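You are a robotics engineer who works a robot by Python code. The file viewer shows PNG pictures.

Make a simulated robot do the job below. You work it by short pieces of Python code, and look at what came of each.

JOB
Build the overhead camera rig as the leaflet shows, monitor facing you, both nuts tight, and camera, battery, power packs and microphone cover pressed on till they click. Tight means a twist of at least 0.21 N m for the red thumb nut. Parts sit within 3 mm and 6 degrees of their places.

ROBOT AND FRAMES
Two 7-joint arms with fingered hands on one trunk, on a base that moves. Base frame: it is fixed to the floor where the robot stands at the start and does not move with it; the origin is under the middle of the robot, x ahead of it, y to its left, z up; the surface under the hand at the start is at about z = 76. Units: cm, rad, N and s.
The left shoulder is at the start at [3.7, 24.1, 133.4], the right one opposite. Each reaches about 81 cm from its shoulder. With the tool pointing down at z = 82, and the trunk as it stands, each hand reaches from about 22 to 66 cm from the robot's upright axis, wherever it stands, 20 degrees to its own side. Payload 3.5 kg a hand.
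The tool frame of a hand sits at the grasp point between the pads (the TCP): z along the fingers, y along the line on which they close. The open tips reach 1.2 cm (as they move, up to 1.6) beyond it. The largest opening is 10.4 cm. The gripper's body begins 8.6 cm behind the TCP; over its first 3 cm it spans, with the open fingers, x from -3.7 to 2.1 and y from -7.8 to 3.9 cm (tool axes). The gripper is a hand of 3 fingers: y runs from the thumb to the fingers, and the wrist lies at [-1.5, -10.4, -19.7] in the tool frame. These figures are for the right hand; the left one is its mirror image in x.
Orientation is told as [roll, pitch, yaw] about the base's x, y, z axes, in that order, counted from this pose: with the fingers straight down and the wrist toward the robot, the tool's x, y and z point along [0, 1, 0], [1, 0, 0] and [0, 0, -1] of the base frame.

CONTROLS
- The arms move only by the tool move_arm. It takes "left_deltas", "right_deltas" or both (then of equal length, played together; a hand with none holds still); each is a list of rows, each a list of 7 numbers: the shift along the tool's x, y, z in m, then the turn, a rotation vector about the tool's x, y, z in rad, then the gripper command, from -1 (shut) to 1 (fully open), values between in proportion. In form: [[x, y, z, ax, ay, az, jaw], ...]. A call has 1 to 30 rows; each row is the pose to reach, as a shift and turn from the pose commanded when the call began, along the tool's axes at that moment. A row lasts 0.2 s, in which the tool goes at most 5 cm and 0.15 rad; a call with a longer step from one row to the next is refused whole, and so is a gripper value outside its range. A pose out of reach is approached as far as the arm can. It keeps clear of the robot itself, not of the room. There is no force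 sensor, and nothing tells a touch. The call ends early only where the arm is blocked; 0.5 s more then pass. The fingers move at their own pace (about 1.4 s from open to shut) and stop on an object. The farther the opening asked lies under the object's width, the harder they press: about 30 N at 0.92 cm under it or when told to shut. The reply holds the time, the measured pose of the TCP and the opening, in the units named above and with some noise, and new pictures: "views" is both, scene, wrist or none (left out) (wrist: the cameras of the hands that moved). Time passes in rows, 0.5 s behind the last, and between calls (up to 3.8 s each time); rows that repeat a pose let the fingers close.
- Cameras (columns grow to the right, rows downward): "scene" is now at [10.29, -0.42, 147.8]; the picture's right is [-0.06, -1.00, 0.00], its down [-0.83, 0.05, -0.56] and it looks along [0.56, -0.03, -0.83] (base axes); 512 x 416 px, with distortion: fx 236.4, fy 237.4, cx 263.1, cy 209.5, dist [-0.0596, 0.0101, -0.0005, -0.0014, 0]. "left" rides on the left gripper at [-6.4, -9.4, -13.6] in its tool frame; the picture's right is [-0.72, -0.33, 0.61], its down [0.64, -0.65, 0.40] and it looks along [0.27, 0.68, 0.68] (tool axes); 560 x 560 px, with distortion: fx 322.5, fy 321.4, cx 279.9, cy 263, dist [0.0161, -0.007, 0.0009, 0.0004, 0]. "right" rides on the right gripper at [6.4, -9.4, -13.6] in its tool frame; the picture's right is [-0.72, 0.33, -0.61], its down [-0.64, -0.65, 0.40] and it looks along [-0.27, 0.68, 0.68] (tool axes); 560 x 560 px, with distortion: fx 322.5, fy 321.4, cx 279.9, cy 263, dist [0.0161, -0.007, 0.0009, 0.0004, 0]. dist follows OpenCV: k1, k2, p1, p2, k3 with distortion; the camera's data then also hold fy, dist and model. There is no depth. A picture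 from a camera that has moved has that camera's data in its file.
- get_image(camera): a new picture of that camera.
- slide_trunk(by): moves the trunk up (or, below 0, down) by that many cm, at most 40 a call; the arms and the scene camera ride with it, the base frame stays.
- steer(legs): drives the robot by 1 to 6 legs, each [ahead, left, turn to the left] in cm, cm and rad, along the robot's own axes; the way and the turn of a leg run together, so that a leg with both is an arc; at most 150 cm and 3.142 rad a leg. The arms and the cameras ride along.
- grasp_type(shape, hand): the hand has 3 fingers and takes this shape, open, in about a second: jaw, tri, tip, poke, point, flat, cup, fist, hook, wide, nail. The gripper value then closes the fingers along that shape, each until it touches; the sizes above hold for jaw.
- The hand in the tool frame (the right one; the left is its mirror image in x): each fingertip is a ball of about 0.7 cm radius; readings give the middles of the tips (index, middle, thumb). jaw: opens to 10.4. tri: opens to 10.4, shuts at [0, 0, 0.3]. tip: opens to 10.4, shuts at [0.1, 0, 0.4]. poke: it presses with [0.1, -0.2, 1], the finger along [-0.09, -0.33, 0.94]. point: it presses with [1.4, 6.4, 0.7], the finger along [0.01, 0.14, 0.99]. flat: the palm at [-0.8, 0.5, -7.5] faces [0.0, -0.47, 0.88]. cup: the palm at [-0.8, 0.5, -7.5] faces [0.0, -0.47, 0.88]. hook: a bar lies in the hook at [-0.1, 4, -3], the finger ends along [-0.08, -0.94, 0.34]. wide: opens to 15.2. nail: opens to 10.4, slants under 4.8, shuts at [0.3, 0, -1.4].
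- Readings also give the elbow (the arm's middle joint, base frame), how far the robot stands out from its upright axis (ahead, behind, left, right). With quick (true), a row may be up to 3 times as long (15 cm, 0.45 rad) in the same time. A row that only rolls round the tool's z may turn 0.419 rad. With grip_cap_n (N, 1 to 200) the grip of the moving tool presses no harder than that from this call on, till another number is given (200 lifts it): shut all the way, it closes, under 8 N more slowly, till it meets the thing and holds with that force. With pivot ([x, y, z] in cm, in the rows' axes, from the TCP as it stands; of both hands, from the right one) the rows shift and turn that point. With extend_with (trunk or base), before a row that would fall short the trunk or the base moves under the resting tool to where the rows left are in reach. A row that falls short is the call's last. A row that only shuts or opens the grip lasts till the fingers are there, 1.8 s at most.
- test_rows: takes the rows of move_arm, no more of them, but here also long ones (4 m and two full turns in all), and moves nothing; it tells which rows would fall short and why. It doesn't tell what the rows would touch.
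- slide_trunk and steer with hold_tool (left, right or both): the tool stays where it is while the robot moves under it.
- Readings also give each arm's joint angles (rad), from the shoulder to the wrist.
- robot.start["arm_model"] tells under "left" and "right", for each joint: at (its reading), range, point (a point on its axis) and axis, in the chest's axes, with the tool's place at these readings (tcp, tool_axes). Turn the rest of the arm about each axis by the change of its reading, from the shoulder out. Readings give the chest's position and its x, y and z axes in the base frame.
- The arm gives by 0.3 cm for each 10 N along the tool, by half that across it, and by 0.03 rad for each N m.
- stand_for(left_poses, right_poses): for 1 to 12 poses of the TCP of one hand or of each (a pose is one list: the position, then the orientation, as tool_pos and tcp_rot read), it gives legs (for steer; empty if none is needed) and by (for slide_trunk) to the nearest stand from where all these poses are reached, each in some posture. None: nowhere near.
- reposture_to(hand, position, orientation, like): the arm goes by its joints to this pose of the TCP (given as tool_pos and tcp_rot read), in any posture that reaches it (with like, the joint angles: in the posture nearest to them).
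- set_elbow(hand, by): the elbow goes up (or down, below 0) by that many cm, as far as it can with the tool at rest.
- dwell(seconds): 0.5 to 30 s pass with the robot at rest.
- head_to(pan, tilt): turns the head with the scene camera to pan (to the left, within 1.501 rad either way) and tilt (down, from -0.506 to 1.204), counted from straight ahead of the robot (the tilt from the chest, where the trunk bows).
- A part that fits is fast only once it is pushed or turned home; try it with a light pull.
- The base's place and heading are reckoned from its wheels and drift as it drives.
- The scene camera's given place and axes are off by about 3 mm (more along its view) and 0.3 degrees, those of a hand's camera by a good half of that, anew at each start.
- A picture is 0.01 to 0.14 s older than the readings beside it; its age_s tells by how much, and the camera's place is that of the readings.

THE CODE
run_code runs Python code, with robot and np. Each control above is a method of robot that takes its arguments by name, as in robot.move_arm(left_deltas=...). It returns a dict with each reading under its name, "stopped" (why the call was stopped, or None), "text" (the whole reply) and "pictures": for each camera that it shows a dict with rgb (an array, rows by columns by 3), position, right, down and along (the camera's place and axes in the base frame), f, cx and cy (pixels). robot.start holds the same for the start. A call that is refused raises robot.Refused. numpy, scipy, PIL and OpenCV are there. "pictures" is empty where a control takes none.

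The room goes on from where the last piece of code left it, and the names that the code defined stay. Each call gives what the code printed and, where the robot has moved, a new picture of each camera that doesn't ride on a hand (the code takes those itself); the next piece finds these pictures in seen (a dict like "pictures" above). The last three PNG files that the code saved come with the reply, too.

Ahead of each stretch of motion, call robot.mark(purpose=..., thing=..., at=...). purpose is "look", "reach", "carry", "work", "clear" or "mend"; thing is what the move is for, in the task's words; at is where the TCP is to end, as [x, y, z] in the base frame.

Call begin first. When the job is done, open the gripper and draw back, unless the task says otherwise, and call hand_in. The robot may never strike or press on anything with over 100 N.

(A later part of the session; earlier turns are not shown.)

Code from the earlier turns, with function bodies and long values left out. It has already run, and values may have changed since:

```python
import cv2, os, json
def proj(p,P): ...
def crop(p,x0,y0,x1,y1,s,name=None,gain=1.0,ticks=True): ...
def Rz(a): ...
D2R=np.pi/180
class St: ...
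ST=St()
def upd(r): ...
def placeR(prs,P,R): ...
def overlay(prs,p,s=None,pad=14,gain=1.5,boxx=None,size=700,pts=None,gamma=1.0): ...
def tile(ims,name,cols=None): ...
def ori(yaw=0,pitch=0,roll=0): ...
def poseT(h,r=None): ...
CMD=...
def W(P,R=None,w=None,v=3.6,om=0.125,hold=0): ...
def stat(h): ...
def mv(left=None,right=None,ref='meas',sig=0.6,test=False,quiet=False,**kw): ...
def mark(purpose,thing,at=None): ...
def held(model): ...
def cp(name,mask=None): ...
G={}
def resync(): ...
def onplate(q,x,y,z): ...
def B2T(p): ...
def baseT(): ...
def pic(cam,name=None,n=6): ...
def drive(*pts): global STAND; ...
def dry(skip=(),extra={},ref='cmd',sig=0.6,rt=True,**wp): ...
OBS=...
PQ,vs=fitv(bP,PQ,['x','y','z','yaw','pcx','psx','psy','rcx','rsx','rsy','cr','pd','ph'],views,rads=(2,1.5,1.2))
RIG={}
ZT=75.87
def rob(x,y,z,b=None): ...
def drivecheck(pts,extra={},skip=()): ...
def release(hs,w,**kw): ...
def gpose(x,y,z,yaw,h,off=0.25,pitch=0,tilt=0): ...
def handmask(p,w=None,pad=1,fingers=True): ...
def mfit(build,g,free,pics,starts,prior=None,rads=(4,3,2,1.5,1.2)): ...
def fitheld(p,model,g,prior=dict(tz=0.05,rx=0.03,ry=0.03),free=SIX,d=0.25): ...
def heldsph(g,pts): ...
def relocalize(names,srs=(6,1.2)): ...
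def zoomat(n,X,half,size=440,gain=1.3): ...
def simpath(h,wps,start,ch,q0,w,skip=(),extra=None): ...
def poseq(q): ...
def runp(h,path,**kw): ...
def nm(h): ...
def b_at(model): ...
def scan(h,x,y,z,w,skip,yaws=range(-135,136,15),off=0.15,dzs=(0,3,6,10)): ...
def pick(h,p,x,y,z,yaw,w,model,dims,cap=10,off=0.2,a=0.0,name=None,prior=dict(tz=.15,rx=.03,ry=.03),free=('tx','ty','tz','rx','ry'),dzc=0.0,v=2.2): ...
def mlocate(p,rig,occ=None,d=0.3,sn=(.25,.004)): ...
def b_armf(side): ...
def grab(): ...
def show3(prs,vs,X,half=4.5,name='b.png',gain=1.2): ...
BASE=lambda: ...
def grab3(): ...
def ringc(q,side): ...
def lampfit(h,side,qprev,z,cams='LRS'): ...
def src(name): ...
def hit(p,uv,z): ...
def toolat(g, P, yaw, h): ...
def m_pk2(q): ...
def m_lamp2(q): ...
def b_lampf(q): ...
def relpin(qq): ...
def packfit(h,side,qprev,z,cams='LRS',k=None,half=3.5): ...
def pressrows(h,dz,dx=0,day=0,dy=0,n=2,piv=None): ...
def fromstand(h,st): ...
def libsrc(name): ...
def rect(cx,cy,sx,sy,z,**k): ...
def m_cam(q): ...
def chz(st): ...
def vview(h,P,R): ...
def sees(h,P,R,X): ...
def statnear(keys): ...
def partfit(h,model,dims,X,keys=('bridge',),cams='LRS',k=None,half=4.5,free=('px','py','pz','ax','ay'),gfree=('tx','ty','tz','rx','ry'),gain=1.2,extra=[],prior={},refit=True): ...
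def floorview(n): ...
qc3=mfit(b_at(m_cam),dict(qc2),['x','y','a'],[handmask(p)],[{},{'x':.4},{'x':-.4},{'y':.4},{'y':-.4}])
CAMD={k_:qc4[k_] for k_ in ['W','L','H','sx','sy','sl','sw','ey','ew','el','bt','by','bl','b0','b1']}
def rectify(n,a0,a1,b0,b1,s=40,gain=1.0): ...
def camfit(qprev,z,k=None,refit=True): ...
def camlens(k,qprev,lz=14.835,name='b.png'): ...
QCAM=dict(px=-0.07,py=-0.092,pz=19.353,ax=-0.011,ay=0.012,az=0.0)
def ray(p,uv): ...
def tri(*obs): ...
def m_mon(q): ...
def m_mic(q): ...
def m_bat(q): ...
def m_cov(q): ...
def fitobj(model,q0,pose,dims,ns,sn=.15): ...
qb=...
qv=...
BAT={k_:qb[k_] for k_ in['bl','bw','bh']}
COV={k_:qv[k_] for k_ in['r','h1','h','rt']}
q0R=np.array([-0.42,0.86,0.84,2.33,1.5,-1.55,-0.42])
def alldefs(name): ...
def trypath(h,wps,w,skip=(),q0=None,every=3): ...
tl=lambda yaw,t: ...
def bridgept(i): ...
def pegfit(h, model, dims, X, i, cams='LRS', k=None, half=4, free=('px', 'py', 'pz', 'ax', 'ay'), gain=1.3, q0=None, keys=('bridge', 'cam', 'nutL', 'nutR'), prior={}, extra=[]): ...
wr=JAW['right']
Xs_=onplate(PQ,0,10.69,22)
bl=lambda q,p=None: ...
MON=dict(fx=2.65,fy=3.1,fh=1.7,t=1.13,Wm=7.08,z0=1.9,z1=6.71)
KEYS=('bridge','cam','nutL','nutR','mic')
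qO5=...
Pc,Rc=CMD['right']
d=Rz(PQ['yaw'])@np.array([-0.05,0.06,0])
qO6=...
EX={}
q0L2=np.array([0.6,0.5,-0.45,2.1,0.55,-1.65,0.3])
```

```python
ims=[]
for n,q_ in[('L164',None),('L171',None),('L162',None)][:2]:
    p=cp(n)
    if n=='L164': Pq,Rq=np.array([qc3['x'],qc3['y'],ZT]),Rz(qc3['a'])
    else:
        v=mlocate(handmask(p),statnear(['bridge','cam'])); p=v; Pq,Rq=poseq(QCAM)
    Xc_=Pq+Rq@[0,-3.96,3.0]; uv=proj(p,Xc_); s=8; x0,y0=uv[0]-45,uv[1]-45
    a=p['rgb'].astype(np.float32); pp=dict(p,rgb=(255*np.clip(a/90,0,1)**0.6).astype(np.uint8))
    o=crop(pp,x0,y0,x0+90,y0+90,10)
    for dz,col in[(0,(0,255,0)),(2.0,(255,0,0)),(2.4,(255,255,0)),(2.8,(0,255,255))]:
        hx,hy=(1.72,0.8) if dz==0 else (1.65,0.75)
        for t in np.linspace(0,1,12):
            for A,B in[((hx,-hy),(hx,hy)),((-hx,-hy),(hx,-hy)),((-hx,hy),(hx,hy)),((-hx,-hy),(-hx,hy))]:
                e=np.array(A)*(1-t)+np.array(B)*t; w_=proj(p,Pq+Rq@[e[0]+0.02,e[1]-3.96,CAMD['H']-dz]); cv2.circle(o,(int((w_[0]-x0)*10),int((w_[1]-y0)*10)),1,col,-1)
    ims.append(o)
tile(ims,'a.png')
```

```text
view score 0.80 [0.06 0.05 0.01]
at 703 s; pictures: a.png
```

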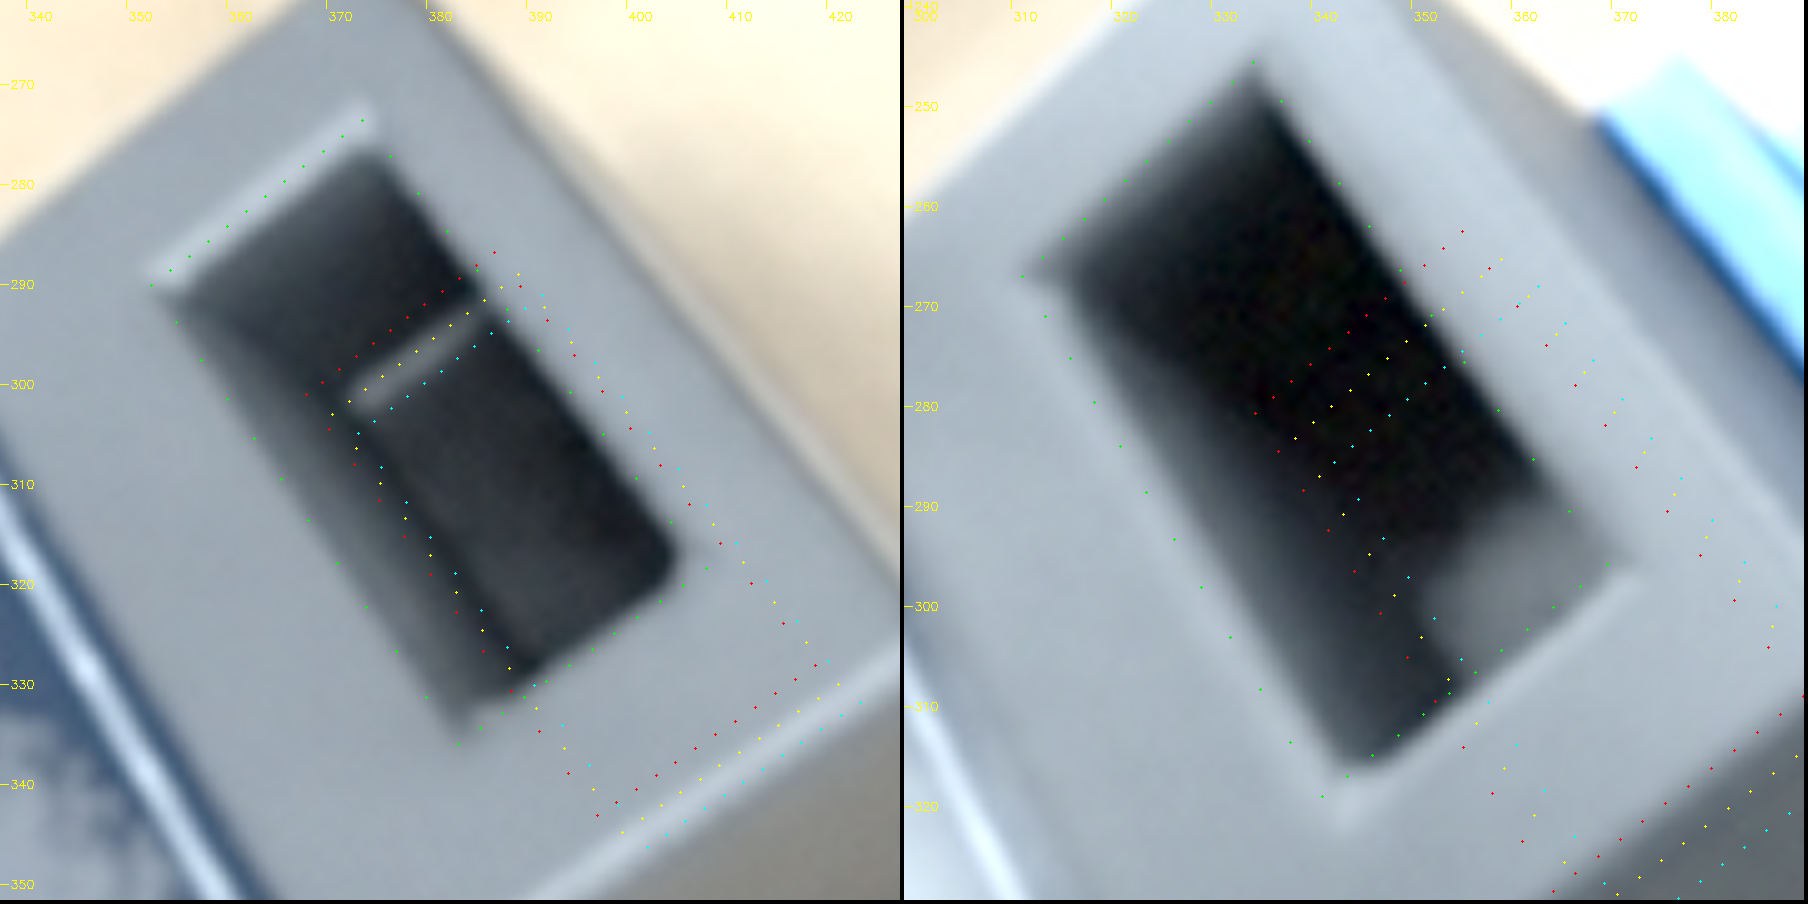

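```python
Pc,Rc=CMD['right']; hd=baseT()[2]
WR=[W(Pc+[0,0,5],Rc,3.6,v=2.5),W([52,-70,114],ori(3*D2R),4.2),W(rob(36,-36,119),ori(hd+25*D2R),4.6)]
WL=[W([44.5,-35,108],ori(-60*D2R),4.8,v=1.3),W(rob(46,22,114),ori(hd-45*D2R),4.8,v=1.6)]
dry(left=WL,right=WR,skip=('monP',))
```

```text
left n 18 end [ 59.15 -42.04 114.  ] rpy [  0.    0.  -49.9] ikerr 0.00 q [ 1.31  1.04 -1.59  1.86  1.31 -0.72  0.08] elb [ 35. -13. 140.] | 
right n 18 end [ 44.21 -98.97 119.  ] rpy [ 0.   0.  20.1] ikerr 0.01 q [ 0.89  1.65 -1.14  2.21  1.32 -0.69  0.22] elb [  10. -114.  146.] | camP 3.6(finger@0), rbridge 3.7(thumb@0)
arm-arm 6.9
every row is in reach
at 703 s; pictures: scene
```

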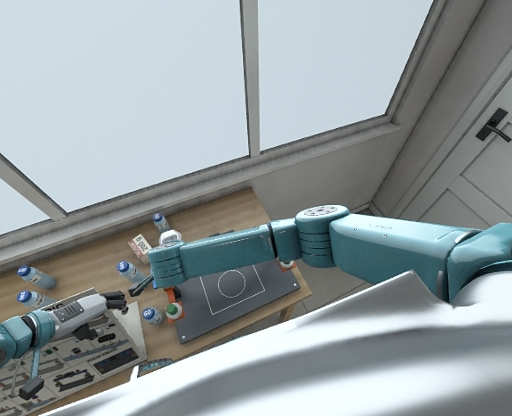

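```python
WR=[W(Pc+[0,0,5],Rc,3.6,v=2.5),W([54,-69,114],ori(3*D2R),4.2),W(rob(44,-27,119),ori(hd+22*D2R),4.6)]
dry(left=WL,right=WR,skip=('monP',))
mv(left=WL,right=WR,ref='cmd')
for h,zt in[('left',121),('right',123)]:
    ze=B2T(ST.r[h+'_elbow'])[2]
    if ze>zt+3: upd(robot.set_elbow(hand=h,by=float(zt-ze))); stat(h)
k=grab3(); X=onplate(PQ,0,0,21)
tile([zoomat('S%d'%k,X,24,size=900,gain=1.2)],'a.png')
drivecheck([(12,6,-8*D2R)])
```

```text
left n 18 end [ 59.15 -42.04 114.  ] rpy [  0.    0.  -49.9] ikerr 0.00 q [ 1.31  1.04 -1.59  1.86  1.31 -0.72  0.08] elb [ 35. -13. 140.] | 
right n 15 end [ 52.95 -90.69 119.  ] rpy [ 0.   0.  17.1] ikerr 0.01 q [ 1.    1.2  -1.1   2.09  1.04 -1.03  0.53] elb [  21. -112.  139.] | camP 3.6(finger@0), rbridge 3.8(thumb@0)
arm-arm 6.9
every row is in reach
left t=707.5 [ 59.07 -42.21 113.99] rpy [  0.06   0.11 -49.9 ] dev [-0.08 -0.17 -0.01] drot(mrad) [2. 1. 0.] w 4.71 elb [ 35. -13. 140.] q [ 1.29  1.04 -1.57  1.85  1.31 -0.73  0.08]
right t=707.5 [ 53.06 -90.66 119.09] rpy [ 0.   -0.34 17.13] dev [0.11 0.04 0.09] drot(mrad) [ 2. -6.  1.] w 4.45 elb [  21. -112.  138.] q [ 0.99  1.2  -1.09  2.08  1.04 -1.02  0.53]
left t=709.6 [ 59.07 -42.19 113.96] rpy [ -0.11  -0.06 -49.96] dev [-0.08 -0.15 -0.04] drot(mrad) [-2.  1. -1.] w 4.71 elb [ 30. -23. 121.] q [ 0.42  0.5  -0.22  1.85  0.88 -1.5  -0.35]
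right t=711.5 [ 53.03 -90.68 119.05] rpy [ 0.11  0.   17.19] dev [0.08 0.01 0.05] drot(mrad) [2. 1. 2.] w 4.45 elb [  21. -103.  123.] q [ 0.39  0.66 -0.15  2.08  0.8  -1.57  0.11]
drive: max u 12.0
at 711 s; pictures: scene, a.png
```

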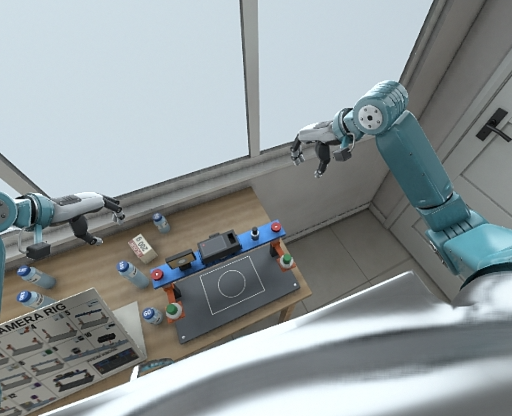

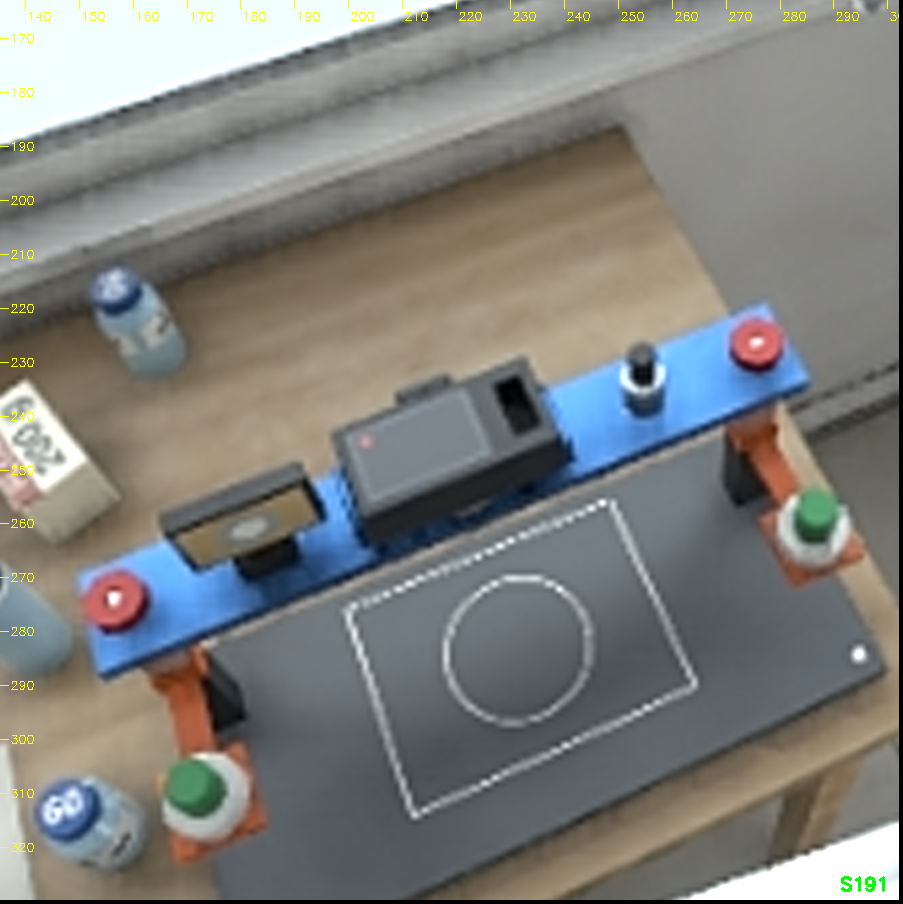

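```python
mark('reach','microphone cover',[qv['x'],qv['y'],ZT+2])
drive((12,6,-8*D2R))
upd(robot.slide_trunk(by=-10)); resync()
k=grab3()
relocalize(['S%d'%k,'L%d'%k,'R%d'%k]); resync(); stat('left'); stat('right')
Pg,Rg=gpose(qv['x'],qv['y'],ZT+1.9,-53*D2R,'left',off=0.28)
WL=[W(Pg+[0,0.5,15],Rg,4.8),W(Pg+[0,0,4.5],Rg,4.8)]
dry(left=WL+[W(Pg,Rg,4.8)],skip=('cover','table'))
```

```text
t 715.2 baseT [12.36  5.85] -0.155 chest [ 12.68   5.46 144.87] out [52.1, 24.0, 45.0, 49.8]
  left T [ 61.1   20.09 113.96] rpyT(deg) [  0.     0.11 -53.63] w 4.71 elb [ 33.72  41.13 121.47] q [0.426, 0.504, -0.222, 1.855, 0.885, -1.499, -0.344]
  right T [ 51.95 -28.   118.96] rpyT(deg) [-0.   -0.11 13.47] w 4.45 elb [ 19.35 -38.12 123.42] q [0.387, 0.661, -0.148, 2.082, 0.805, -1.573, 0.11]
reloc [-0.24 -0.07  0.01] n [69  3 10] of 83 med 0.06
reloc [-0.   -0.01  0.  ] n [70  4 11] of 85 med 0.04
base [12.11  5.83 -0.15]
left t=717.0 [ 60.69  20.56 103.98] rpy [  0.     0.   -53.09] dev [0. 0. 0.] drot(mrad) [0. 0. 0.] w 4.71 elb [ 34.  45. 114.] q [ 0.49  0.7  -0.4   1.9   1.   -1.34 -0.21]
right t=717.0 [ 51.97 -27.41 109.07] rpy [-0.11 -0.11 14.  ] dev [0. 0. 0.] drot(mrad) [0. 0. 0.] w 4.45 elb [ 19. -42. 116.] q [ 0.43  0.84 -0.27  2.12  0.89 -1.45  0.24]
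left n 10 end [62.42 13.27 77.77] rpy [  0.   0. -53.] ikerr 0.00 q [ 0.47  0.28 -0.63  0.98  0.91 -0.68 -0.68] elb [ 34.  33. 109.] | f400 2.8(cam@9), f300 3.7(back@9)
arm-arm 36.1
every row is in reach
at 717 s; pictures: scene
```

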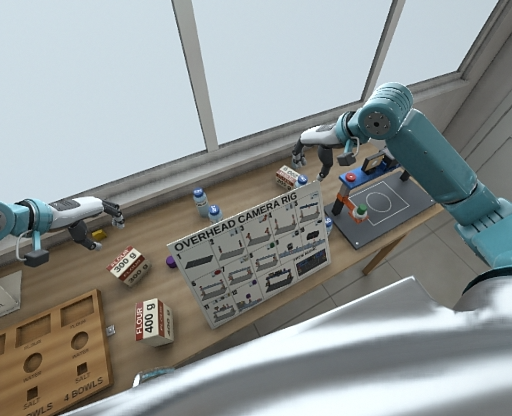

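```python
mv(left=WL,ref='cmd')
n=nm('left'); p=pic('left',n)
qv2=mfit(b_at(m_cov),dict(qv),['x','y'],[handmask(p)],[{},{'x':.3},{'x':-.3},{'y':.3},{'y':-.3}])
tile([overlay(b_at(m_cov)(qv2),p,size=560,pad=25,gain=1.6),p['rgb']],'a.png')
```

```text
left t=719.4 [62.56 13.36 82.2 ] rpy [  0.     0.11 -53.09] dev [ 0.14  0.09 -0.07] drot(mrad) [ 2.  1. -2.] w 4.71 elb [ 34.  36. 109.] q [ 0.45  0.35 -0.62  1.21  0.82 -0.81 -0.52]
score 0.66 {'x': 62.553, 'y': 13.398}
at 719 s; pictures: scene, a.png
```

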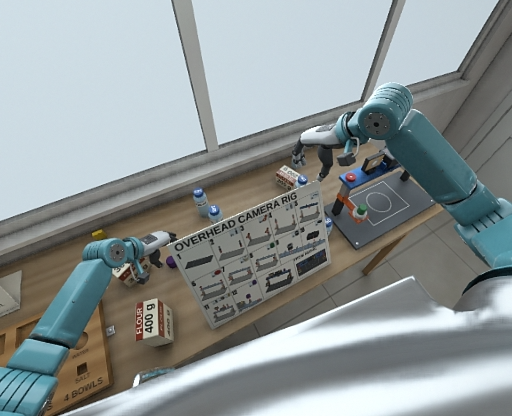

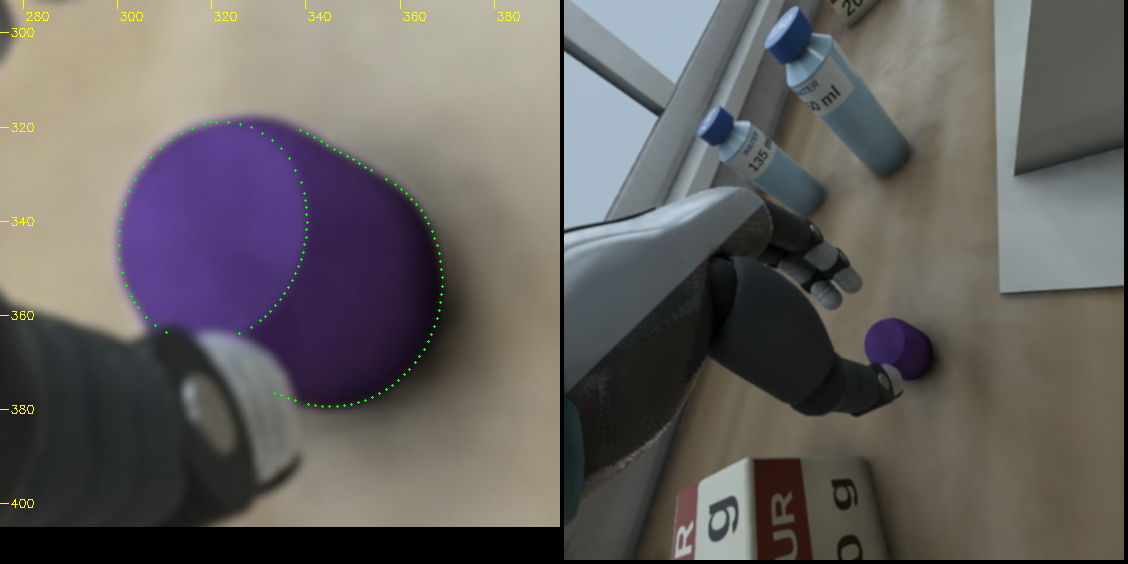

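```python
import inspect
print(baseT(), poseT('left'), poseT('right'))
print(qv2, COV, BAT)
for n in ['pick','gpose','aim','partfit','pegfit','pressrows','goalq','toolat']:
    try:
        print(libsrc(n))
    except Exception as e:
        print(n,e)
```

```text
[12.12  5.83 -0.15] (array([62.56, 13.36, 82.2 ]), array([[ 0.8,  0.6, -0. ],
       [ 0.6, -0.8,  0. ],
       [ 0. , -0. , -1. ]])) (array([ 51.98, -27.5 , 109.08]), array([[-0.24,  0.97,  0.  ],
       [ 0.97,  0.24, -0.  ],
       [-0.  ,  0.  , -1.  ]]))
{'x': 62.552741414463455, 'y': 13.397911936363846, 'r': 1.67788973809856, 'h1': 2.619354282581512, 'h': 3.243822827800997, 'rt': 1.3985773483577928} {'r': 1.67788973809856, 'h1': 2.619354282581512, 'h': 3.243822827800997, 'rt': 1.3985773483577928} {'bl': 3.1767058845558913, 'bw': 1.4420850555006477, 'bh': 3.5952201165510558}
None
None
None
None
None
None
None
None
at 719 s; pictures: none, as the robot has not moved
```

```python
for n in ['pick','gpose','aim','partfit','pegfit','pressrows','goalq','toolat','grip','release','runp','dry','trypath','m_cov','m_bat']:
    try:
        print('##',n)
        r=alldefs(n)
        if r is not None: print(r[-1] if isinstance(r,list) else r)
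    except Exception as e:
        print(n,e)
```

```text
## pick
('code173', "def pick(h,p,x,y,z,yaw,w,model,dims,cap=10,off=0.2,a=0.0,name=None,prior=dict(tz=.15,rx=.03,ry=.03),free=('tx','ty','tz','rx','ry'),dzc=0.0,v=2.2):\n    Pd,Rd=gpose(x,y,z,yaw,h,off=off); Pa,Ra=aim(h,p,Pd,Rd); Pa[2]=Pd[2]+dzc; print('to',Pa)\n    mv(**{h:[W(Pa,Ra,w,v=v)]},ref='cmd')\n    grip(h,0.8,cap=cap)\n    n=name or nm(h); p=pic(h,n)\n    g=guess(p,[x,y,ZT],Rz(a),dims); g.update(tx=off if h=='left' else -off,ty=0.0); print('guess tz %.2f'%g['tz'])\n    g=G[h]=fitheld(p,model,g,prior=prior,free=list(free))\n    boxx=(160,250,330,420) if h=='right' else (230,250,400,420)\n    tile([overlay(held(model)(g,p),p,boxx=boxx,size=800,gain=1.1 if h=='right' else 1.3)],h+'.png')\n    return g,p\n")
## gpose
('code54', "def gpose(x,y,z,yaw,h,off=0.25,pitch=0,tilt=0):\n    R=ori(yaw)@rv([pitch,0,0])@rv([0,tilt,0]); return tcp_for([x,y,z],R,[-off if h=='right' else off,0,0]),R\n")
## aim
('code58', 'def aim(h,v,Pd,Rd):\n    P,R=toolof(v); Pc,Rc=CMD[h]; D=Rd@R.T\n    return Pd+(Pc-P),D@Rc\n')
## partfit
('code287', "def partfit(h,model,dims,X,keys=('bridge',),cams='LRS',k=None,half=4.5,free=('px','py','pz','ax','ay'),gfree=('tx','ty','tz','rx','ry'),gain=1.2,extra=[],prior={},refit=True):\n    k=k or grab3(); p=cp(h[0].upper()+str(k))\n    g=G[h]\n    if refit: g=G[h]=fitheld(p,model,G[h],prior=dict(tz=.05,rx=.02,ry=.02),free=list(gfree),d=0.15)\n    st=statnear(keys)+extra\n    vs=views3(k,h,held(model)(g,p),st,X=X,cams=cams)\n    q0=qfrom(*partpose(g,vs[cams.index(h[0].upper())]))\n    bl=lambda q,p=None: st+[wt(x,3*getattr(x,'wt',1)) for x in placeR(model(dims),*poseq(q))]\n    qq,vs=fitv(bl,q0,list(free),vs,rads=(4,3,2,1.5,1.2),sn=(.1,.002),wt=.3,prior=dict(dict(ax=.02,ay=.02),**prior))\n    show3(bl(qq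),vs,X,half=half,gain=gain); return qq,vs\n")
## pegfit
('code342', "def pegfit(h,model,dims,X,i,cams='LRS',k=None,half=4,free=('px','py','pz','ax','ay'),gain=1.3,q0=None,keys=('bridge','cam','nutL','nutR'),prior={},extra=[]):\n    # held part and the bridge's peg i, each with its own position\n    k=k or grab3(); p=cp(h[0].upper()+str(k)); g=G[h]\n    st=[x for x in statnear(keys) if x is not RIG['bridge'][i]]+extra\n    pg=RIG['bridge'][i]\n    def peg(q):\n        o=Prim(pg.V[:pg.n],pg.V[pg.n:],smooth=pg.smooth); o.V=o.V+Rz(PQ['yaw'])@[q['gx'],q['gy'],0]; return [wt(o,2)]\n    vs=views3(k,h,held(model)(g,p),st+[pg],X=X,cams=cams)\n    q=dict(q0 or qfrom(*partpose(g,vs[cams.index(h[0].upper())])),gx=0,gy=0)\n    bl=lambda q,p=None: st+peg(q)+[wt(x,3*getattr(x,'wt',1)) for x in placeR(model(dims),*poseq(q))]\n    qq,vs=fitv(bl,q,list(free)+['gx','gy'],vs,rads=(4,3,2,1.5,1.2),sn=(.1,.002),wt=.3,prior=dict(dict(ax=.04,ay=.04,gx=.05,gy=.05),**prior))\n    show3(bl(qq),vs,X,half=half,gain=gain); return qq,vs\n")
## pressrows
('code255', "def pressrows(h,dz,dx=0,day=0,dy=0,n=2,piv=None):\n    Pc,Rc=CMD[h]; out=[]; piv=Pc+[0,0,-1.6] if piv is None else piv\n    for t in np.linspace(0,1,n+1)[1:]:\n        D=rv(Rz(PQ['yaw'])@np.array([0,day*t,0])); out.append((piv+D@(Pc-piv)+Rz(PQ['yaw'])@np.array([dx,dy,dz])*t,D@Rc,JAW[h]))\n    return out\n")
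## goalq
('code125', 'def goalq(h,qq,tgt,yaw=0,ax=0,ay=0,base=None):\n    Pp,Rp=poseq(qq); Pd,Rd=poseq(dict(px=tgt[0],py=tgt[1],pz=tgt[2],ax=ax,ay=ay,az=yaw)); Pc,Rc=base or CMD[h]; D=Rd@Rp.T\n    return Pd+D@(Pc-Pp),D@Rc\n')
## toolat
('code241', 'def toolat(g,P,yaw,h):\n    # tool pose that stands the held part upright at P with the hand at this yaw\n    t,M=inhand(g); R=ori(yaw); Rp=level(R@M); R=Rp@M.T; return np.array(P,float)-R@t,R\n')
## grip
('lib', "def grip(h,w,cap=None,quiet=False):\n    ref=CMD.get(h) or poseT(h); kw={} if cap is None else dict(grip_cap_n=cap)\n    r=run({h:[(ref[0],ref[1],w)]},{h:ref},quiet,**kw); print('tips',r[h+'_fingertips']); return r\n")
## release
('code50', 'def release(hs,w,**kw):\n    return run({h:[(CMD[h][0],CMD[h][1],w)] for h in hs},{h:CMD[h] for h in hs},**kw)\n')
## runp
('code141', 'def runp(h,path,**kw): return run({h:path},{h:CMD[h]},**kw)\n')
## dry
('lib', "def dry(skip=(),extra={},ref='cmd',sig=0.6,rt=True,**wp):\n    paths={h:plan(h,w,CMD[h] if ref=='cmd' else poseT(h),sig) for h,w in wp.items()}\n    for h,p in paths.items(): check(h,p,skip,extra.get(h))\n    n=max(len(p) for p in paths.values()); dm=99\n    if True:\n        B={}\n        for h in['left','right']:\n            p=paths.get(h,[CMD[h]+(JAW[h],)]); o=iksim(h,p); B[h]=[body(h,*p[min(i,len(p)-1)],o[min(i,len(p)-1)][2],extra.get(h)) for i in range(n)]\n        for a,b in zip(B['left'],B['right']): dm=min(dm,(np.linalg.norm(a[0][:,None]-b[0][None],axis=2)-a[1][:,None]-b[1][None]).min())\n        print('arm-arm %.1f'%dm)\n    if rt:\n        k=int(np.ceil(n/30)); pp={h:(p+[p[-1]]*(n-len(p)))[::-1][::k][::-1] for h,p in paths.items()}\n        print(robot.test_rows(**{h+'_deltas':torows(p,CMD[h]) for h,p in pp.items()})['text'].split('\\n')[0])\n    return paths\n")
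## trypath
('code333', "def trypath(h,wps,w,skip=(),q0=None,every=3):\n    q,path,out=simpath(h,wps,CMD[h],chestT(),np.array(ST.r[h+'_joint angles']) if q0 is None else q0,w,skip=skip)\n    for (P,R,_),(q_,e,pts) in list(zip(path,out))[::every]: print('    ',np.round(P),np.round(q_,2),np.round(pts[3]))\n")
## m_cov
('code318', "def m_cov(q): return [cyl(0,0,q['r'],0,q['h1'],use='bv'),cyl(0,0,q['r'],q['h1'],q['h'],q['rt'],use='tv')]\n")
## m_bat
('code318', "def m_bat(q): return [box(0,0,q['bl'],q['bw'],0,q['bh'])]\n")
at 719 s; pictures: none, as the robot has not moved
```

```python
mark('reach','purple microphone cover',[qv2['x'],qv2['y'],ZT+1.9])
g,p=pick('left',p,qv2['x'],qv2['y'],ZT+1.9,-53*D2R,4.8,m_cov,COV,cap=22,off=0.28,prior=dict(tz=.05,rx=.02,ry=.02))
print(g); print(stat.__doc__)
```

```text
to [62.37 13.18 77.77]
left t=720.5 [62.41 13.18 77.66] rpy [  0.     0.   -53.21] dev [ 0.04  0.   -0.11] drot(mrad) [ 0.  2. -3.] w 4.71 elb [ 34.  33. 109.] q [ 0.48  0.27 -0.64  0.97  0.92 -0.68 -0.69]
left t=721.9 [62.39 13.22 77.65] rpy [  0.     0.11 -53.09] dev [ 0.02  0.04 -0.12] drot(mrad) [ 2.  3. -1.] w 2.51 elb [ 34.  33. 109.] q [ 0.48  0.27 -0.64  0.97  0.92 -0.68 -0.69]
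tips [[-0.59, 2.03, 0.34], [1.15, 2.08, 0.38], [-0.03, -2.05, 0.31]]
guess tz 1.72
score 0.39 {'tx': 0.332, 'ty': 0.403, 'tz': 1.704, 'rx': 0.009, 'ry': 0.009}
{'r': 1.67788973809856, 'h1': 2.619354282581512, 'h': 3.243822827800997, 'rt': 1.3985773483577928, 'tx': 0.3315235778786295, 'ty': 0.4028965166473192, 'tz': 1.7037827846504705, 'rx': 0.008993521832625109, 'ry': 0.008726863944001184, 'rz': np.float64(-0.9271372006194503)}
None
at 722 s; pictures: scene, left.png
```

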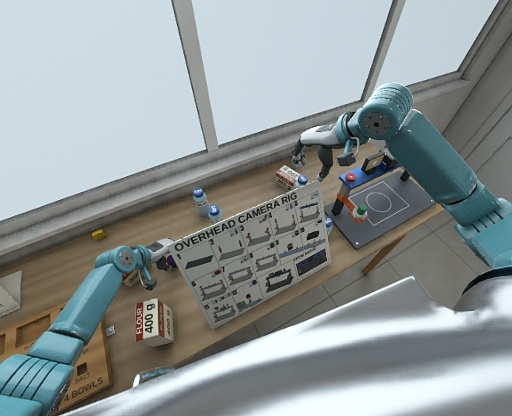

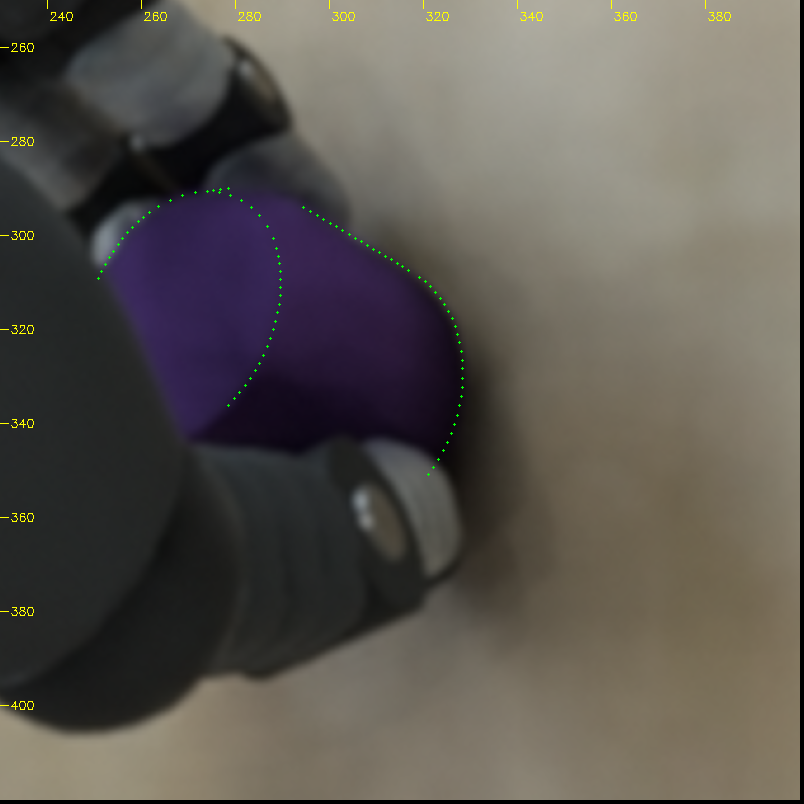

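```python
OBS.pop('cover',None)
EX['left']=heldsph(G['left'],[(0,0,1.6,2.3)]); EX.pop('right',None)
Pc,Rc=CMD['left']
wpL=[W(Pc+[0,0,16],Rc,0.8),W(rob(47,20,110),ori(baseT()[2]-35*D2R),0.8)]
dry(left=wpL,extra=EX)
print(alldefs('drivecheck')[-1] if isinstance(alldefs('drivecheck'),list) else alldefs('drivecheck'))
print(alldefs('drive'))
print(alldefs('scan'))
print(alldefs('chz'))
print(alldefs('simpath'))
```

```text
left n 11 end [ 61.52  18.79 110.  ] rpy [  0.    0.  -43.3] ikerr 0.00 q [ 0.62  0.62 -0.39  2.    0.89 -1.54  0.06] elb [ 37.  43. 115.] | table 0.4(held@0), f400 3.6(cam@0)
arm-arm 36.1
every row is in reach
('code49', "def drivecheck(pts,extra={},skip=()):\n    b=baseT(); frm=None; st=[]; cur=b.copy()\n    for p in pts:\n        l,frm=leg_to(*p,frm=frm)\n        for i in range(20):\n            cur=cur+np.r_[Rz(cur[2]+l[2]/40)[:2,:2]@np.array(l[:2])/20,l[2]/20]; st.append(cur.copy())\n    worst={}\n    for h in ['left','right']:\n        P,R=poseT(h); C,r,nm=body(h,P,R,JAW[h],fk(h,ST.r[h+'_joint angles'])[2],extra.get(h)); L=(C-[b[0],b[1],0])@Rz(b[2])\n        for s_ in st:\n            for k,(d,n) in clear(L@Rz(s_[2]).T+[s_[0],s_[1],0],r,nm,skip).items():\n                if (h,k) not in worst or d<worst[h,k][0]: worst[h,k]=(d,n)\n    print('drive: max u %.1f'%max(s_[0] for s_ in st),', '.join('%s/%s %.1f(%s)'%(*k,*v) for k,v in sorted(worst.items(),key=lambda a:a[1][0]) if v[0]<9))\n    return min(v[0] for v in worst.values())\n")
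[('code8', 'def drive(*pts):\n    legs=[];frm=None\n    for p in pts:\n        l,frm=leg_to(*p,frm=frm); legs.append(l)\n    r=upd(robot.steer(legs=legs)); show(); return r\n'), ('code33', "def drive(*pts):\n    global STAND\n    legs=[];frm=None\n    for p in pts:\n        l,frm=leg_to(*p,frm=frm); legs.append(l)\n    r=upd(robot.steer(legs=legs)); STAND=('s',len(ST.log)); resync(); show(); return r\n"), ('lib', "def drive(*pts):\n    global STAND\n    legs=[];frm=None\n    for p in pts:\n        l,frm=leg_to(*p,frm=frm); legs.append(l)\n    r=upd(robot.steer(legs=legs)); STAND=('s',len(ST.log)); resync(); show(); return r\n")]
[('code167', "def scan(h,x,y,z,w,skip,yaws=range(-135,136,15),off=0.15,dzs=(0,3,6,10)):\n    out=[]\n    for yaw in yaws:\n        Pg,Rg=gpose(x,y,z,yaw*D2R,h,off=off); worst=(9,'')\n        for dz in dzs:\n            c=clear(*body(h,Pg+[0,0,dz],Rg,w),tuple(skip)+('table',)); k=min(c,key=lambda k:c[k][0])\n            if c[k][0]<worst[0]: worst=(c[k][0],k+'/'+c[k][1])\n        out.append('%d:%.1f %s'%(yaw,*worst))\n    print(h,' | '.join(out))\n")]
[('code282', 'def chz(st):\n    z=st[3]; f=(143-z)/10\n    return chestat(st[0],st[1],st[2]*D2R,z,pitch=max(0,0.02+0.028*f),fw=max(0,0.6+1.2*f))\n')]
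[('code102', "def simpath(h,wps,start,ch,q0,w,skip=(),extra=None):\n    path=[];P0,R0=start\n    for P,R in wps:\n        n=int(max(np.linalg.norm(np.array(P)-P0)/3,np.linalg.norm(Ro.from_matrix(R@R0.T).as_rotvec())/0.1,1))+1\n        rvv=Ro.from_matrix(R@R0.T).as_rotvec()\n        for t in np.linspace(0,1,n+1)[1:]: path.append((P0+(np.array(P)-P0)*t,rv(rvv*t)@R0,w))\n        P0,R0=np.array(P,float),R\n    out=iksim(h,path,ch,q0); worst={}\n    for (P,R,w_),(q,e,pts) in zip(path,out):\n        for k,(d,n) in clear(*body(h,P,R,w_,pts,extra),skip).items():\n            if k not in worst or d<worst[k][0]: worst[k]=(d,n)\n    qs=np.array([o[0] for o in out])\n    print('  q',out[-1][0],'err %.2f'%max(o[1] for o in out),'marg %.2f j%d'%min(margin(h,q) for q in qs),'maxdq %.2f'%np.abs(np.diff(qs,axis=0)).max(),', '.join('%s %.1f(%s)'%(k,*v) for k,v in sorted(worst.items(),key=lambda a:a[1][0])[:4]))\n    return out[-1][0],path,out\n")]
at 722 s; pictures: scene
```

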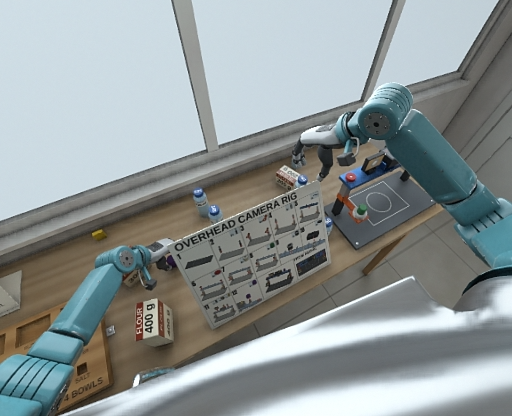

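```python
wpL=[W(Pc+[0,0,16],Rc,0.8),W(rob(48,20,103),ori(baseT()[2]-40*D2R),0.8)]
dry(left=wpL,extra=EX)
mark('carry','purple microphone cover',rob(48,20,103))
mv(left=wpL,ref='cmd')
drivecheck([(12.5,16,30*D2R),(13,27,70*D2R)],EX)
drivecheck([(13,27,70*D2R)],EX)
p=pic('left',nm('left')); g=G['left']=fitheld(p,m_cov,G['left'],prior=dict(tz=.05,rx=.02,ry=.02),free=['tx','ty','tz','rx','ry'])
tile([overlay(held(m_cov)(g,p),p,boxx=(230,250,400,420),size=800,gain=1.3)],'left.png')
```

```text
left n 10 end [ 62.51  18.65 103.  ] rpy [  0.    0.  -48.3] ikerr 0.01 q [ 0.53  0.62 -0.44  1.85  0.89 -1.34 -0.12] elb [ 35.  43. 114.] | table 0.2(held@0), f400 3.4(cam@0)
arm-arm 36.1
every row is in reach
left t=724.3 [ 62.59  18.72 102.83] rpy [  0.06   0.   -48.62] dev [ 0.08  0.07 -0.17] drot(mrad) [ 1. -1. -5.] w 2.44 elb [ 36.  43. 114.] q [ 0.54  0.62 -0.45  1.84  0.89 -1.33 -0.13]
drive: max u 13.7 right/leaflet 5.7(thumb)
drive: max u 16.3 right/leaflet 5.7(thumb)
score 0.59 {'tx': 0.358, 'ty': 0.33, 'tz': 1.669, 'rx': 0.02, 'ry': 0.006}
at 724 s; pictures: scene, left.png
```

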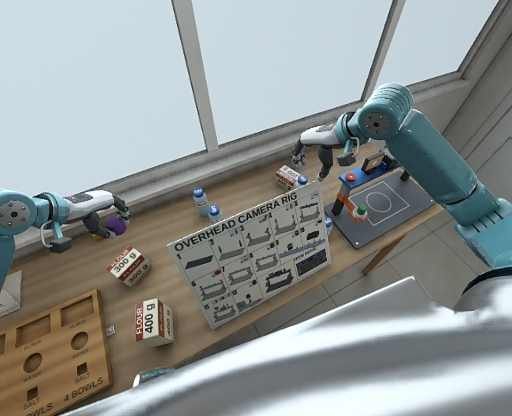

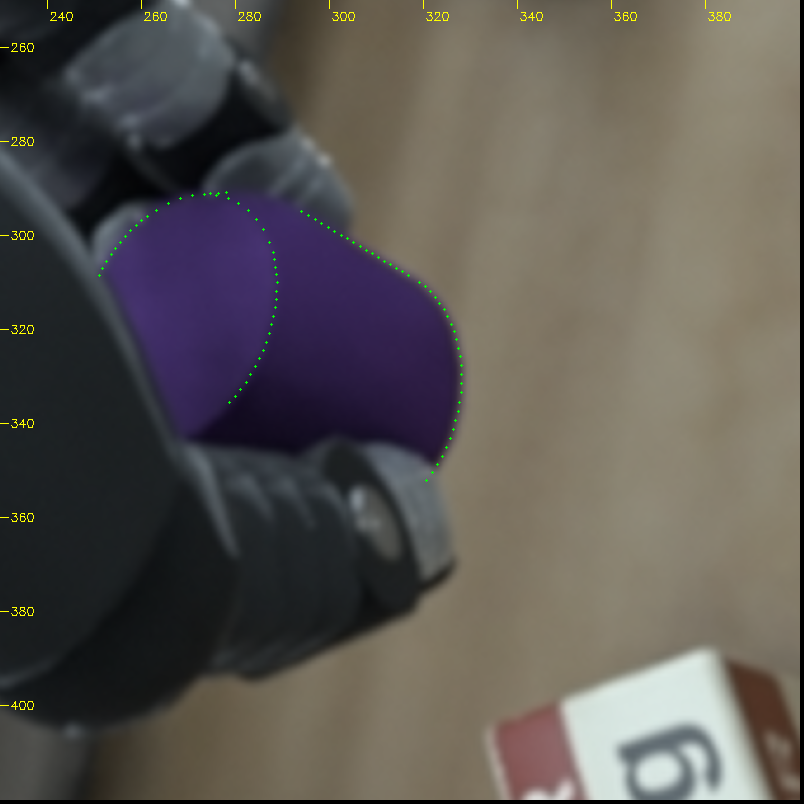

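```python
print(ST.r['text'])
print(qb)
print([k for k in OBS])
for st in [(13,27,70,134.5),(12.5,27,65,134.5),(12.5,24,60,134.5),(12.5,20,50,134.5)]:
    ch=chz(st)
    b=baseT(); P,R=CMD['right']
    L=Rz(b[2]).T@(P-[b[0],b[1],0]); P0=Rz(st[2]*D2R)@L+[st[0],st[1],0]; R0=Rz(st[2]*D2R-b[2])@R
    for tilt in (-12,-15):
        Pg,Rg=gpose(qb['x'],qb['y'],ZT+3.17,qb['a'],'right',off=0.25,tilt=tilt*D2R)
        print(st,tilt)
        q,path,out=simpath('right',[(Pg-Rg[:,2]*14,Rg),(Pg,Rg)],(P0,R0),ch,np.array(ST.r['right_joint angles']),4.6,skip=('batt','table'))
```

```text
time_s: 724.3
left_tool_pos: [68.04, 1.19, 102.83]
left_tcp_rot: [0.001, 0.0, -1.108]
left_width: 2.44
left_shape: jaw
left_fingertips: [[-0.59, 2.03, 0.34], [1.15, 2.08, 0.38], [0.12, -2.03, 0.28]]
left_joint angles: [0.536, 0.62, -0.449, 1.838, 0.894, -1.328, -0.133]
left_elbow: [48.17, 31.64, 113.67]
right_tool_pos: [45.93, -40.77, 109.07]
right_tcp_rot: [-0.002, 0.0, -0.015]
right_width: 4.45
right_shape: jaw
right_fingertips: [[0.62, 3.04, 0.37], [-1.14, 3.02, 0.4], [0.0, -3.15, 0.31]]
right_joint angles: [0.431, 0.836, -0.269, 2.124, 0.89, -1.447, 0.243]
right_elbow: [10.63, -46.01, 116.4]
left joints allow a turn about the tool's z of: [2.967, -1.92]
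trunk travel left (down, up): [-44.3, 31.1]
robot x, y, heading: [15.95, 1.67, -0.405]
stands out: [54.0, 24.0, 48.1, 53.7]
chest position: [17.28, 0.84, 134.82]
chest axes: [[0.9189, -0.3924, -0.0419], [0.3927, 0.9197, 0.0], [0.0386, -0.0165, 0.9991]]
head pan, tilt: [-0.351, 0.951]
{'x': 84.62954314676966, 'y': 33.83414535996815, 'a': 1.6204420057576414, 'bl': 3.1767058845558913, 'bw': 1.4420850555006477, 'bh': 3.5952201165510558}
['table', 'wall', 'leaflet', 'b60', 'b180', 'b90', 'b135', 'b120', 'f200', 'f300', 'f400', 'tray', 'card', 'plate', 'batt', 'postL', 'postR', 'armL', 'armR', 'upR', 'upL', 'rbridge', 'nutL', 'nutR', 'lampL', 'stopper', 'lampR', 'packL', 'packR', 'lensP', 'camP', 'micP', 'monP']
(13, 27, 70, 134.5) -12
  q [ 0.18  0.79  0.26  0.44  1.64 -0.89 -1.93] err 0.01 marg 0.37 j4 maxdq 0.35 wall 1.7(finger), f300 6.6(cam), leaflet 8.2(upper), card 14.9(finger)
(13, 27, 70, 134.5) -15
  q [ 0.07  0.77  0.28  0.59  1.66 -0.82 -1.88] err 0.01 marg 0.36 j4 maxdq 0.29 wall 1.9(finger), f300 5.8(cam), leaflet 7.5(upper), card 15.2(finger)
(12.5, 27, 65, 134.5) -12
  q [ 0.42  0.76  0.07  0.28  1.64 -0.88 -1.99] err 0.56 marg 0.25 j4 maxdq 0.39 wall 1.7(finger), f300 6.6(cam), leaflet 8.2(upper), card 15.5(finger)
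(12.5, 27, 65, 134.5) -15
  q [ 0.34  0.75  0.1   0.38  1.64 -0.83 -1.98] err 0.01 marg 0.34 j4 maxdq 0.40 wall 1.9(finger), f300 5.8(cam), leaflet 7.6(upper), card 15.8(finger)
(12.5, 24, 60, 134.5) -12
  q [ 0.48  0.7  -0.2   0.46  1.66 -0.8  -1.78] err 2.59 marg 0.41 j4 maxdq 0.31 wall 1.7(finger), f300 6.6(cam), leaflet 7.9(upper), card 17.1(finger)
(12.5, 24, 60, 134.5) -15
  q [ 0.7   0.65 -0.1   0.06  1.63 -0.8  -2.11] err 1.29 marg 0.03 j4 maxdq 0.58 wall 1.9(finger), f300 5.8(cam), leaflet 7.3(upper), tray 17.1(finger)
(12.5, 20, 50, 134.5) -12
  q [ 1.    0.36 -0.55  0.04  1.87 -0.72 -2.14] err 10.19 marg 0.01 j4 maxdq 0.53 wall 1.7(finger), f300 6.6(cam), leaflet 8.7(upper), tray 17.4(finger)
(12.5, 20, 50, 134.5) -15
  q [ 0.62  0.63 -0.75  0.7   1.78 -0.54 -1.55] err 7.01 marg 0.39 j4 maxdq 0.35 wall 1.9(finger), f300 5.8(cam), leaflet 6.1(fore), tray 17.1(finger)
at 724 s; pictures: none, as the robot has not moved
```

```python
print(alldefs('baseT'))
print(type(ST.log[0]), list(ST.log[0].keys())[:30] if isinstance(ST.log[0],dict) else ST.log[0])
last=None
for r in ST.log:
    try:
        b=np.array(r['robot x, y, heading'])
    except Exception as e:
        continue
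    if last is None or np.abs(b-last).max()>0.3: print(r.get('time_s'),b, r.get('stands out'), r.get('stopped'))
    last=b
print(baseT())
```

```text
[('code33', 'def baseT():\n    b=base(); return np.r_[B2T([b[0],b[1],0])[:2],b[2]-TH]\n'), ('lib', 'def baseT():\n    b=base(); return np.r_[B2T([b[0],b[1],0])[:2],b[2]-TH]\n')]
<class 'dict'> ['stopped', 'time_s', 'left_tool_pos', 'left_tcp_rot', 'left_width', 'left_shape', 'left_fingertips', 'left_joint angles', 'left_elbow', 'right_tool_pos', 'right_tcp_rot', 'right_width', 'right_shape', 'right_fingertips', 'right_joint angles', 'right_elbow', 'trunk travel left (down, up)', 'robot x, y, heading', 'stands out', 'chest position', 'chest axes', 'head pan, tilt']
6.0 [ 3.18 23.34 -0.13] [43.7, 24.0, 36.8, 50.5] None
8.8 [ 9.67 61.23 -0.13] [43.7, 24.0, 36.8, 50.4] None
32.8 [ -6.6  -67.85  -0.14] [41.9, 24.0, 37.4, 53.2] None
55.1 [  9.43 -26.17   0.98] [43.4, 24.0, 38.9, 59.9] None
87.0 [ -1.23 -53.99   0.36] [43.4, 24.0, 38.9, 68.1] None
119.8 [16.92 15.16 -0.16] [43.4, 24.0, 38.9, 56.5] None
132.1 [18.27 27.49  0.97] [41.1, 24.0, 44.1, 56.6] None
151.8 [  5.92 -41.74  -0.42] [41.1, 24.0, 41.8, 44.5] None
316.5 [19.54 30.98 -0.58] [45.9, 24.0, 51.5, 60.5] None
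350.5 [13.99 43.45 -0.18] [45.5, 24.0, 52.0, 50.9] None
365.1 [  1.21 -63.61   0.08] [45.4, 24.0, 50.4, 60.0] None
504.4 [14.49  2.51  0.07] [54.2, 24.0, 43.8, 57.2] None
516.6 [  8.29 -30.24   1.02] [49.9, 24.0, 44.4, 55.2] None
529.7 [  1.37 -62.72   0.06] [49.9, 24.0, 44.4, 56.1] None
560.7 [20.13 27.57 -0.6 ] [54.8, 24.0, 48.1, 53.1] None
575.0 [  9.9  -25.75   1.  ] [53.4, 24.0, 42.7, 54.1] None
589.8 [ -1.07 -65.22  -0.01] [53.3, 24.0, 42.2, 55.4] None
614.0 [  1.98 -56.87  -1.28] [42.2, 24.0, 59.4, 47.9] None
632.1 [ -1.23 -66.4   -0.04] [51.1, 24.0, 38.1, 59.4] None
649.3 [15.35 -2.01  0.91] [53.5, 24.0, 54.1, 60.3] None
666.7 [16.59  4.7  -1.44] [53.6, 24.0, 52.6, 57.9] None
686.4 [ -1.26 -61.95  -0.34] [52.6, 24.0, 46.3, 57.7] None
715.2 [15.94  1.62 -0.41] [52.1, 24.0, 45.0, 49.8] None
[12.12  5.83 -0.15]
at 724 s; pictures: none, as the robot has not moved
```

```python
legs=[(12.5,16,30*D2R),(13,27,70*D2R)]
drivecheck(legs,EX)
mark('reach','yellow battery',[qb['x'],qb['y'],ZT+3.2])
r=drive(*legs)
print(r['stopped'],baseT())
k=grab3(); relocalize(['S%d'%k,'L%d'%k,'R%d'%k]); resync(); print(baseT(),poseT('right'),poseT('left'))
tile([cp('R%d'%k)['rgb'],cp('L%d'%k)['rgb']],'a.png')
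```

```text
drive: max u 13.7 right/leaflet 5.7(thumb)
t 728.7 baseT [13.26 26.79] 1.2174 chest [ 13.27  28.18 134.85] out [54.0, 24.0, 48.2, 53.6]
  left T [ 10.45  79.17 102.97] rpyT(deg) [-0.06 -0.06 29.47] w 2.45 elb [-18.95  57.31 113.74] q [0.536, 0.62, -0.449, 1.838, 0.894, -1.328, -0.133]
  right T [ 53.5   59.02 109.1 ] rpyT(deg) [ 0.    0.   92.09] w 4.45 elb [ 60.73  23.97 116.67] q [0.431, 0.838, -0.267, 2.124, 0.892, -1.447, 0.243]
None [13.26 26.79  1.22]
reloc [ 0.01 -0.16  0.  ] n [39 19 17] of 84 med 0.07
reloc [ 0.   -0.02  0.  ] n [42 19 21] of 82 med 0.07
base [13.28 26.61  1.22]
[13.28 26.61  1.22] (array([ 53.45,  58.92, 109.1 ]), array([[-1.  , -0.04,  0.  ],
       [-0.04,  1.  ,  0.  ],
       [ 0.  ,  0.  , -1.  ]])) (array([ 10.36,  78.99, 102.97]), array([[-0.49,  0.87,  0.  ],
       [ 0.87,  0.49, -0.  ],
       [-0.  ,  0.  , -1.  ]]))
at 729 s; pictures: scene, a.png
```

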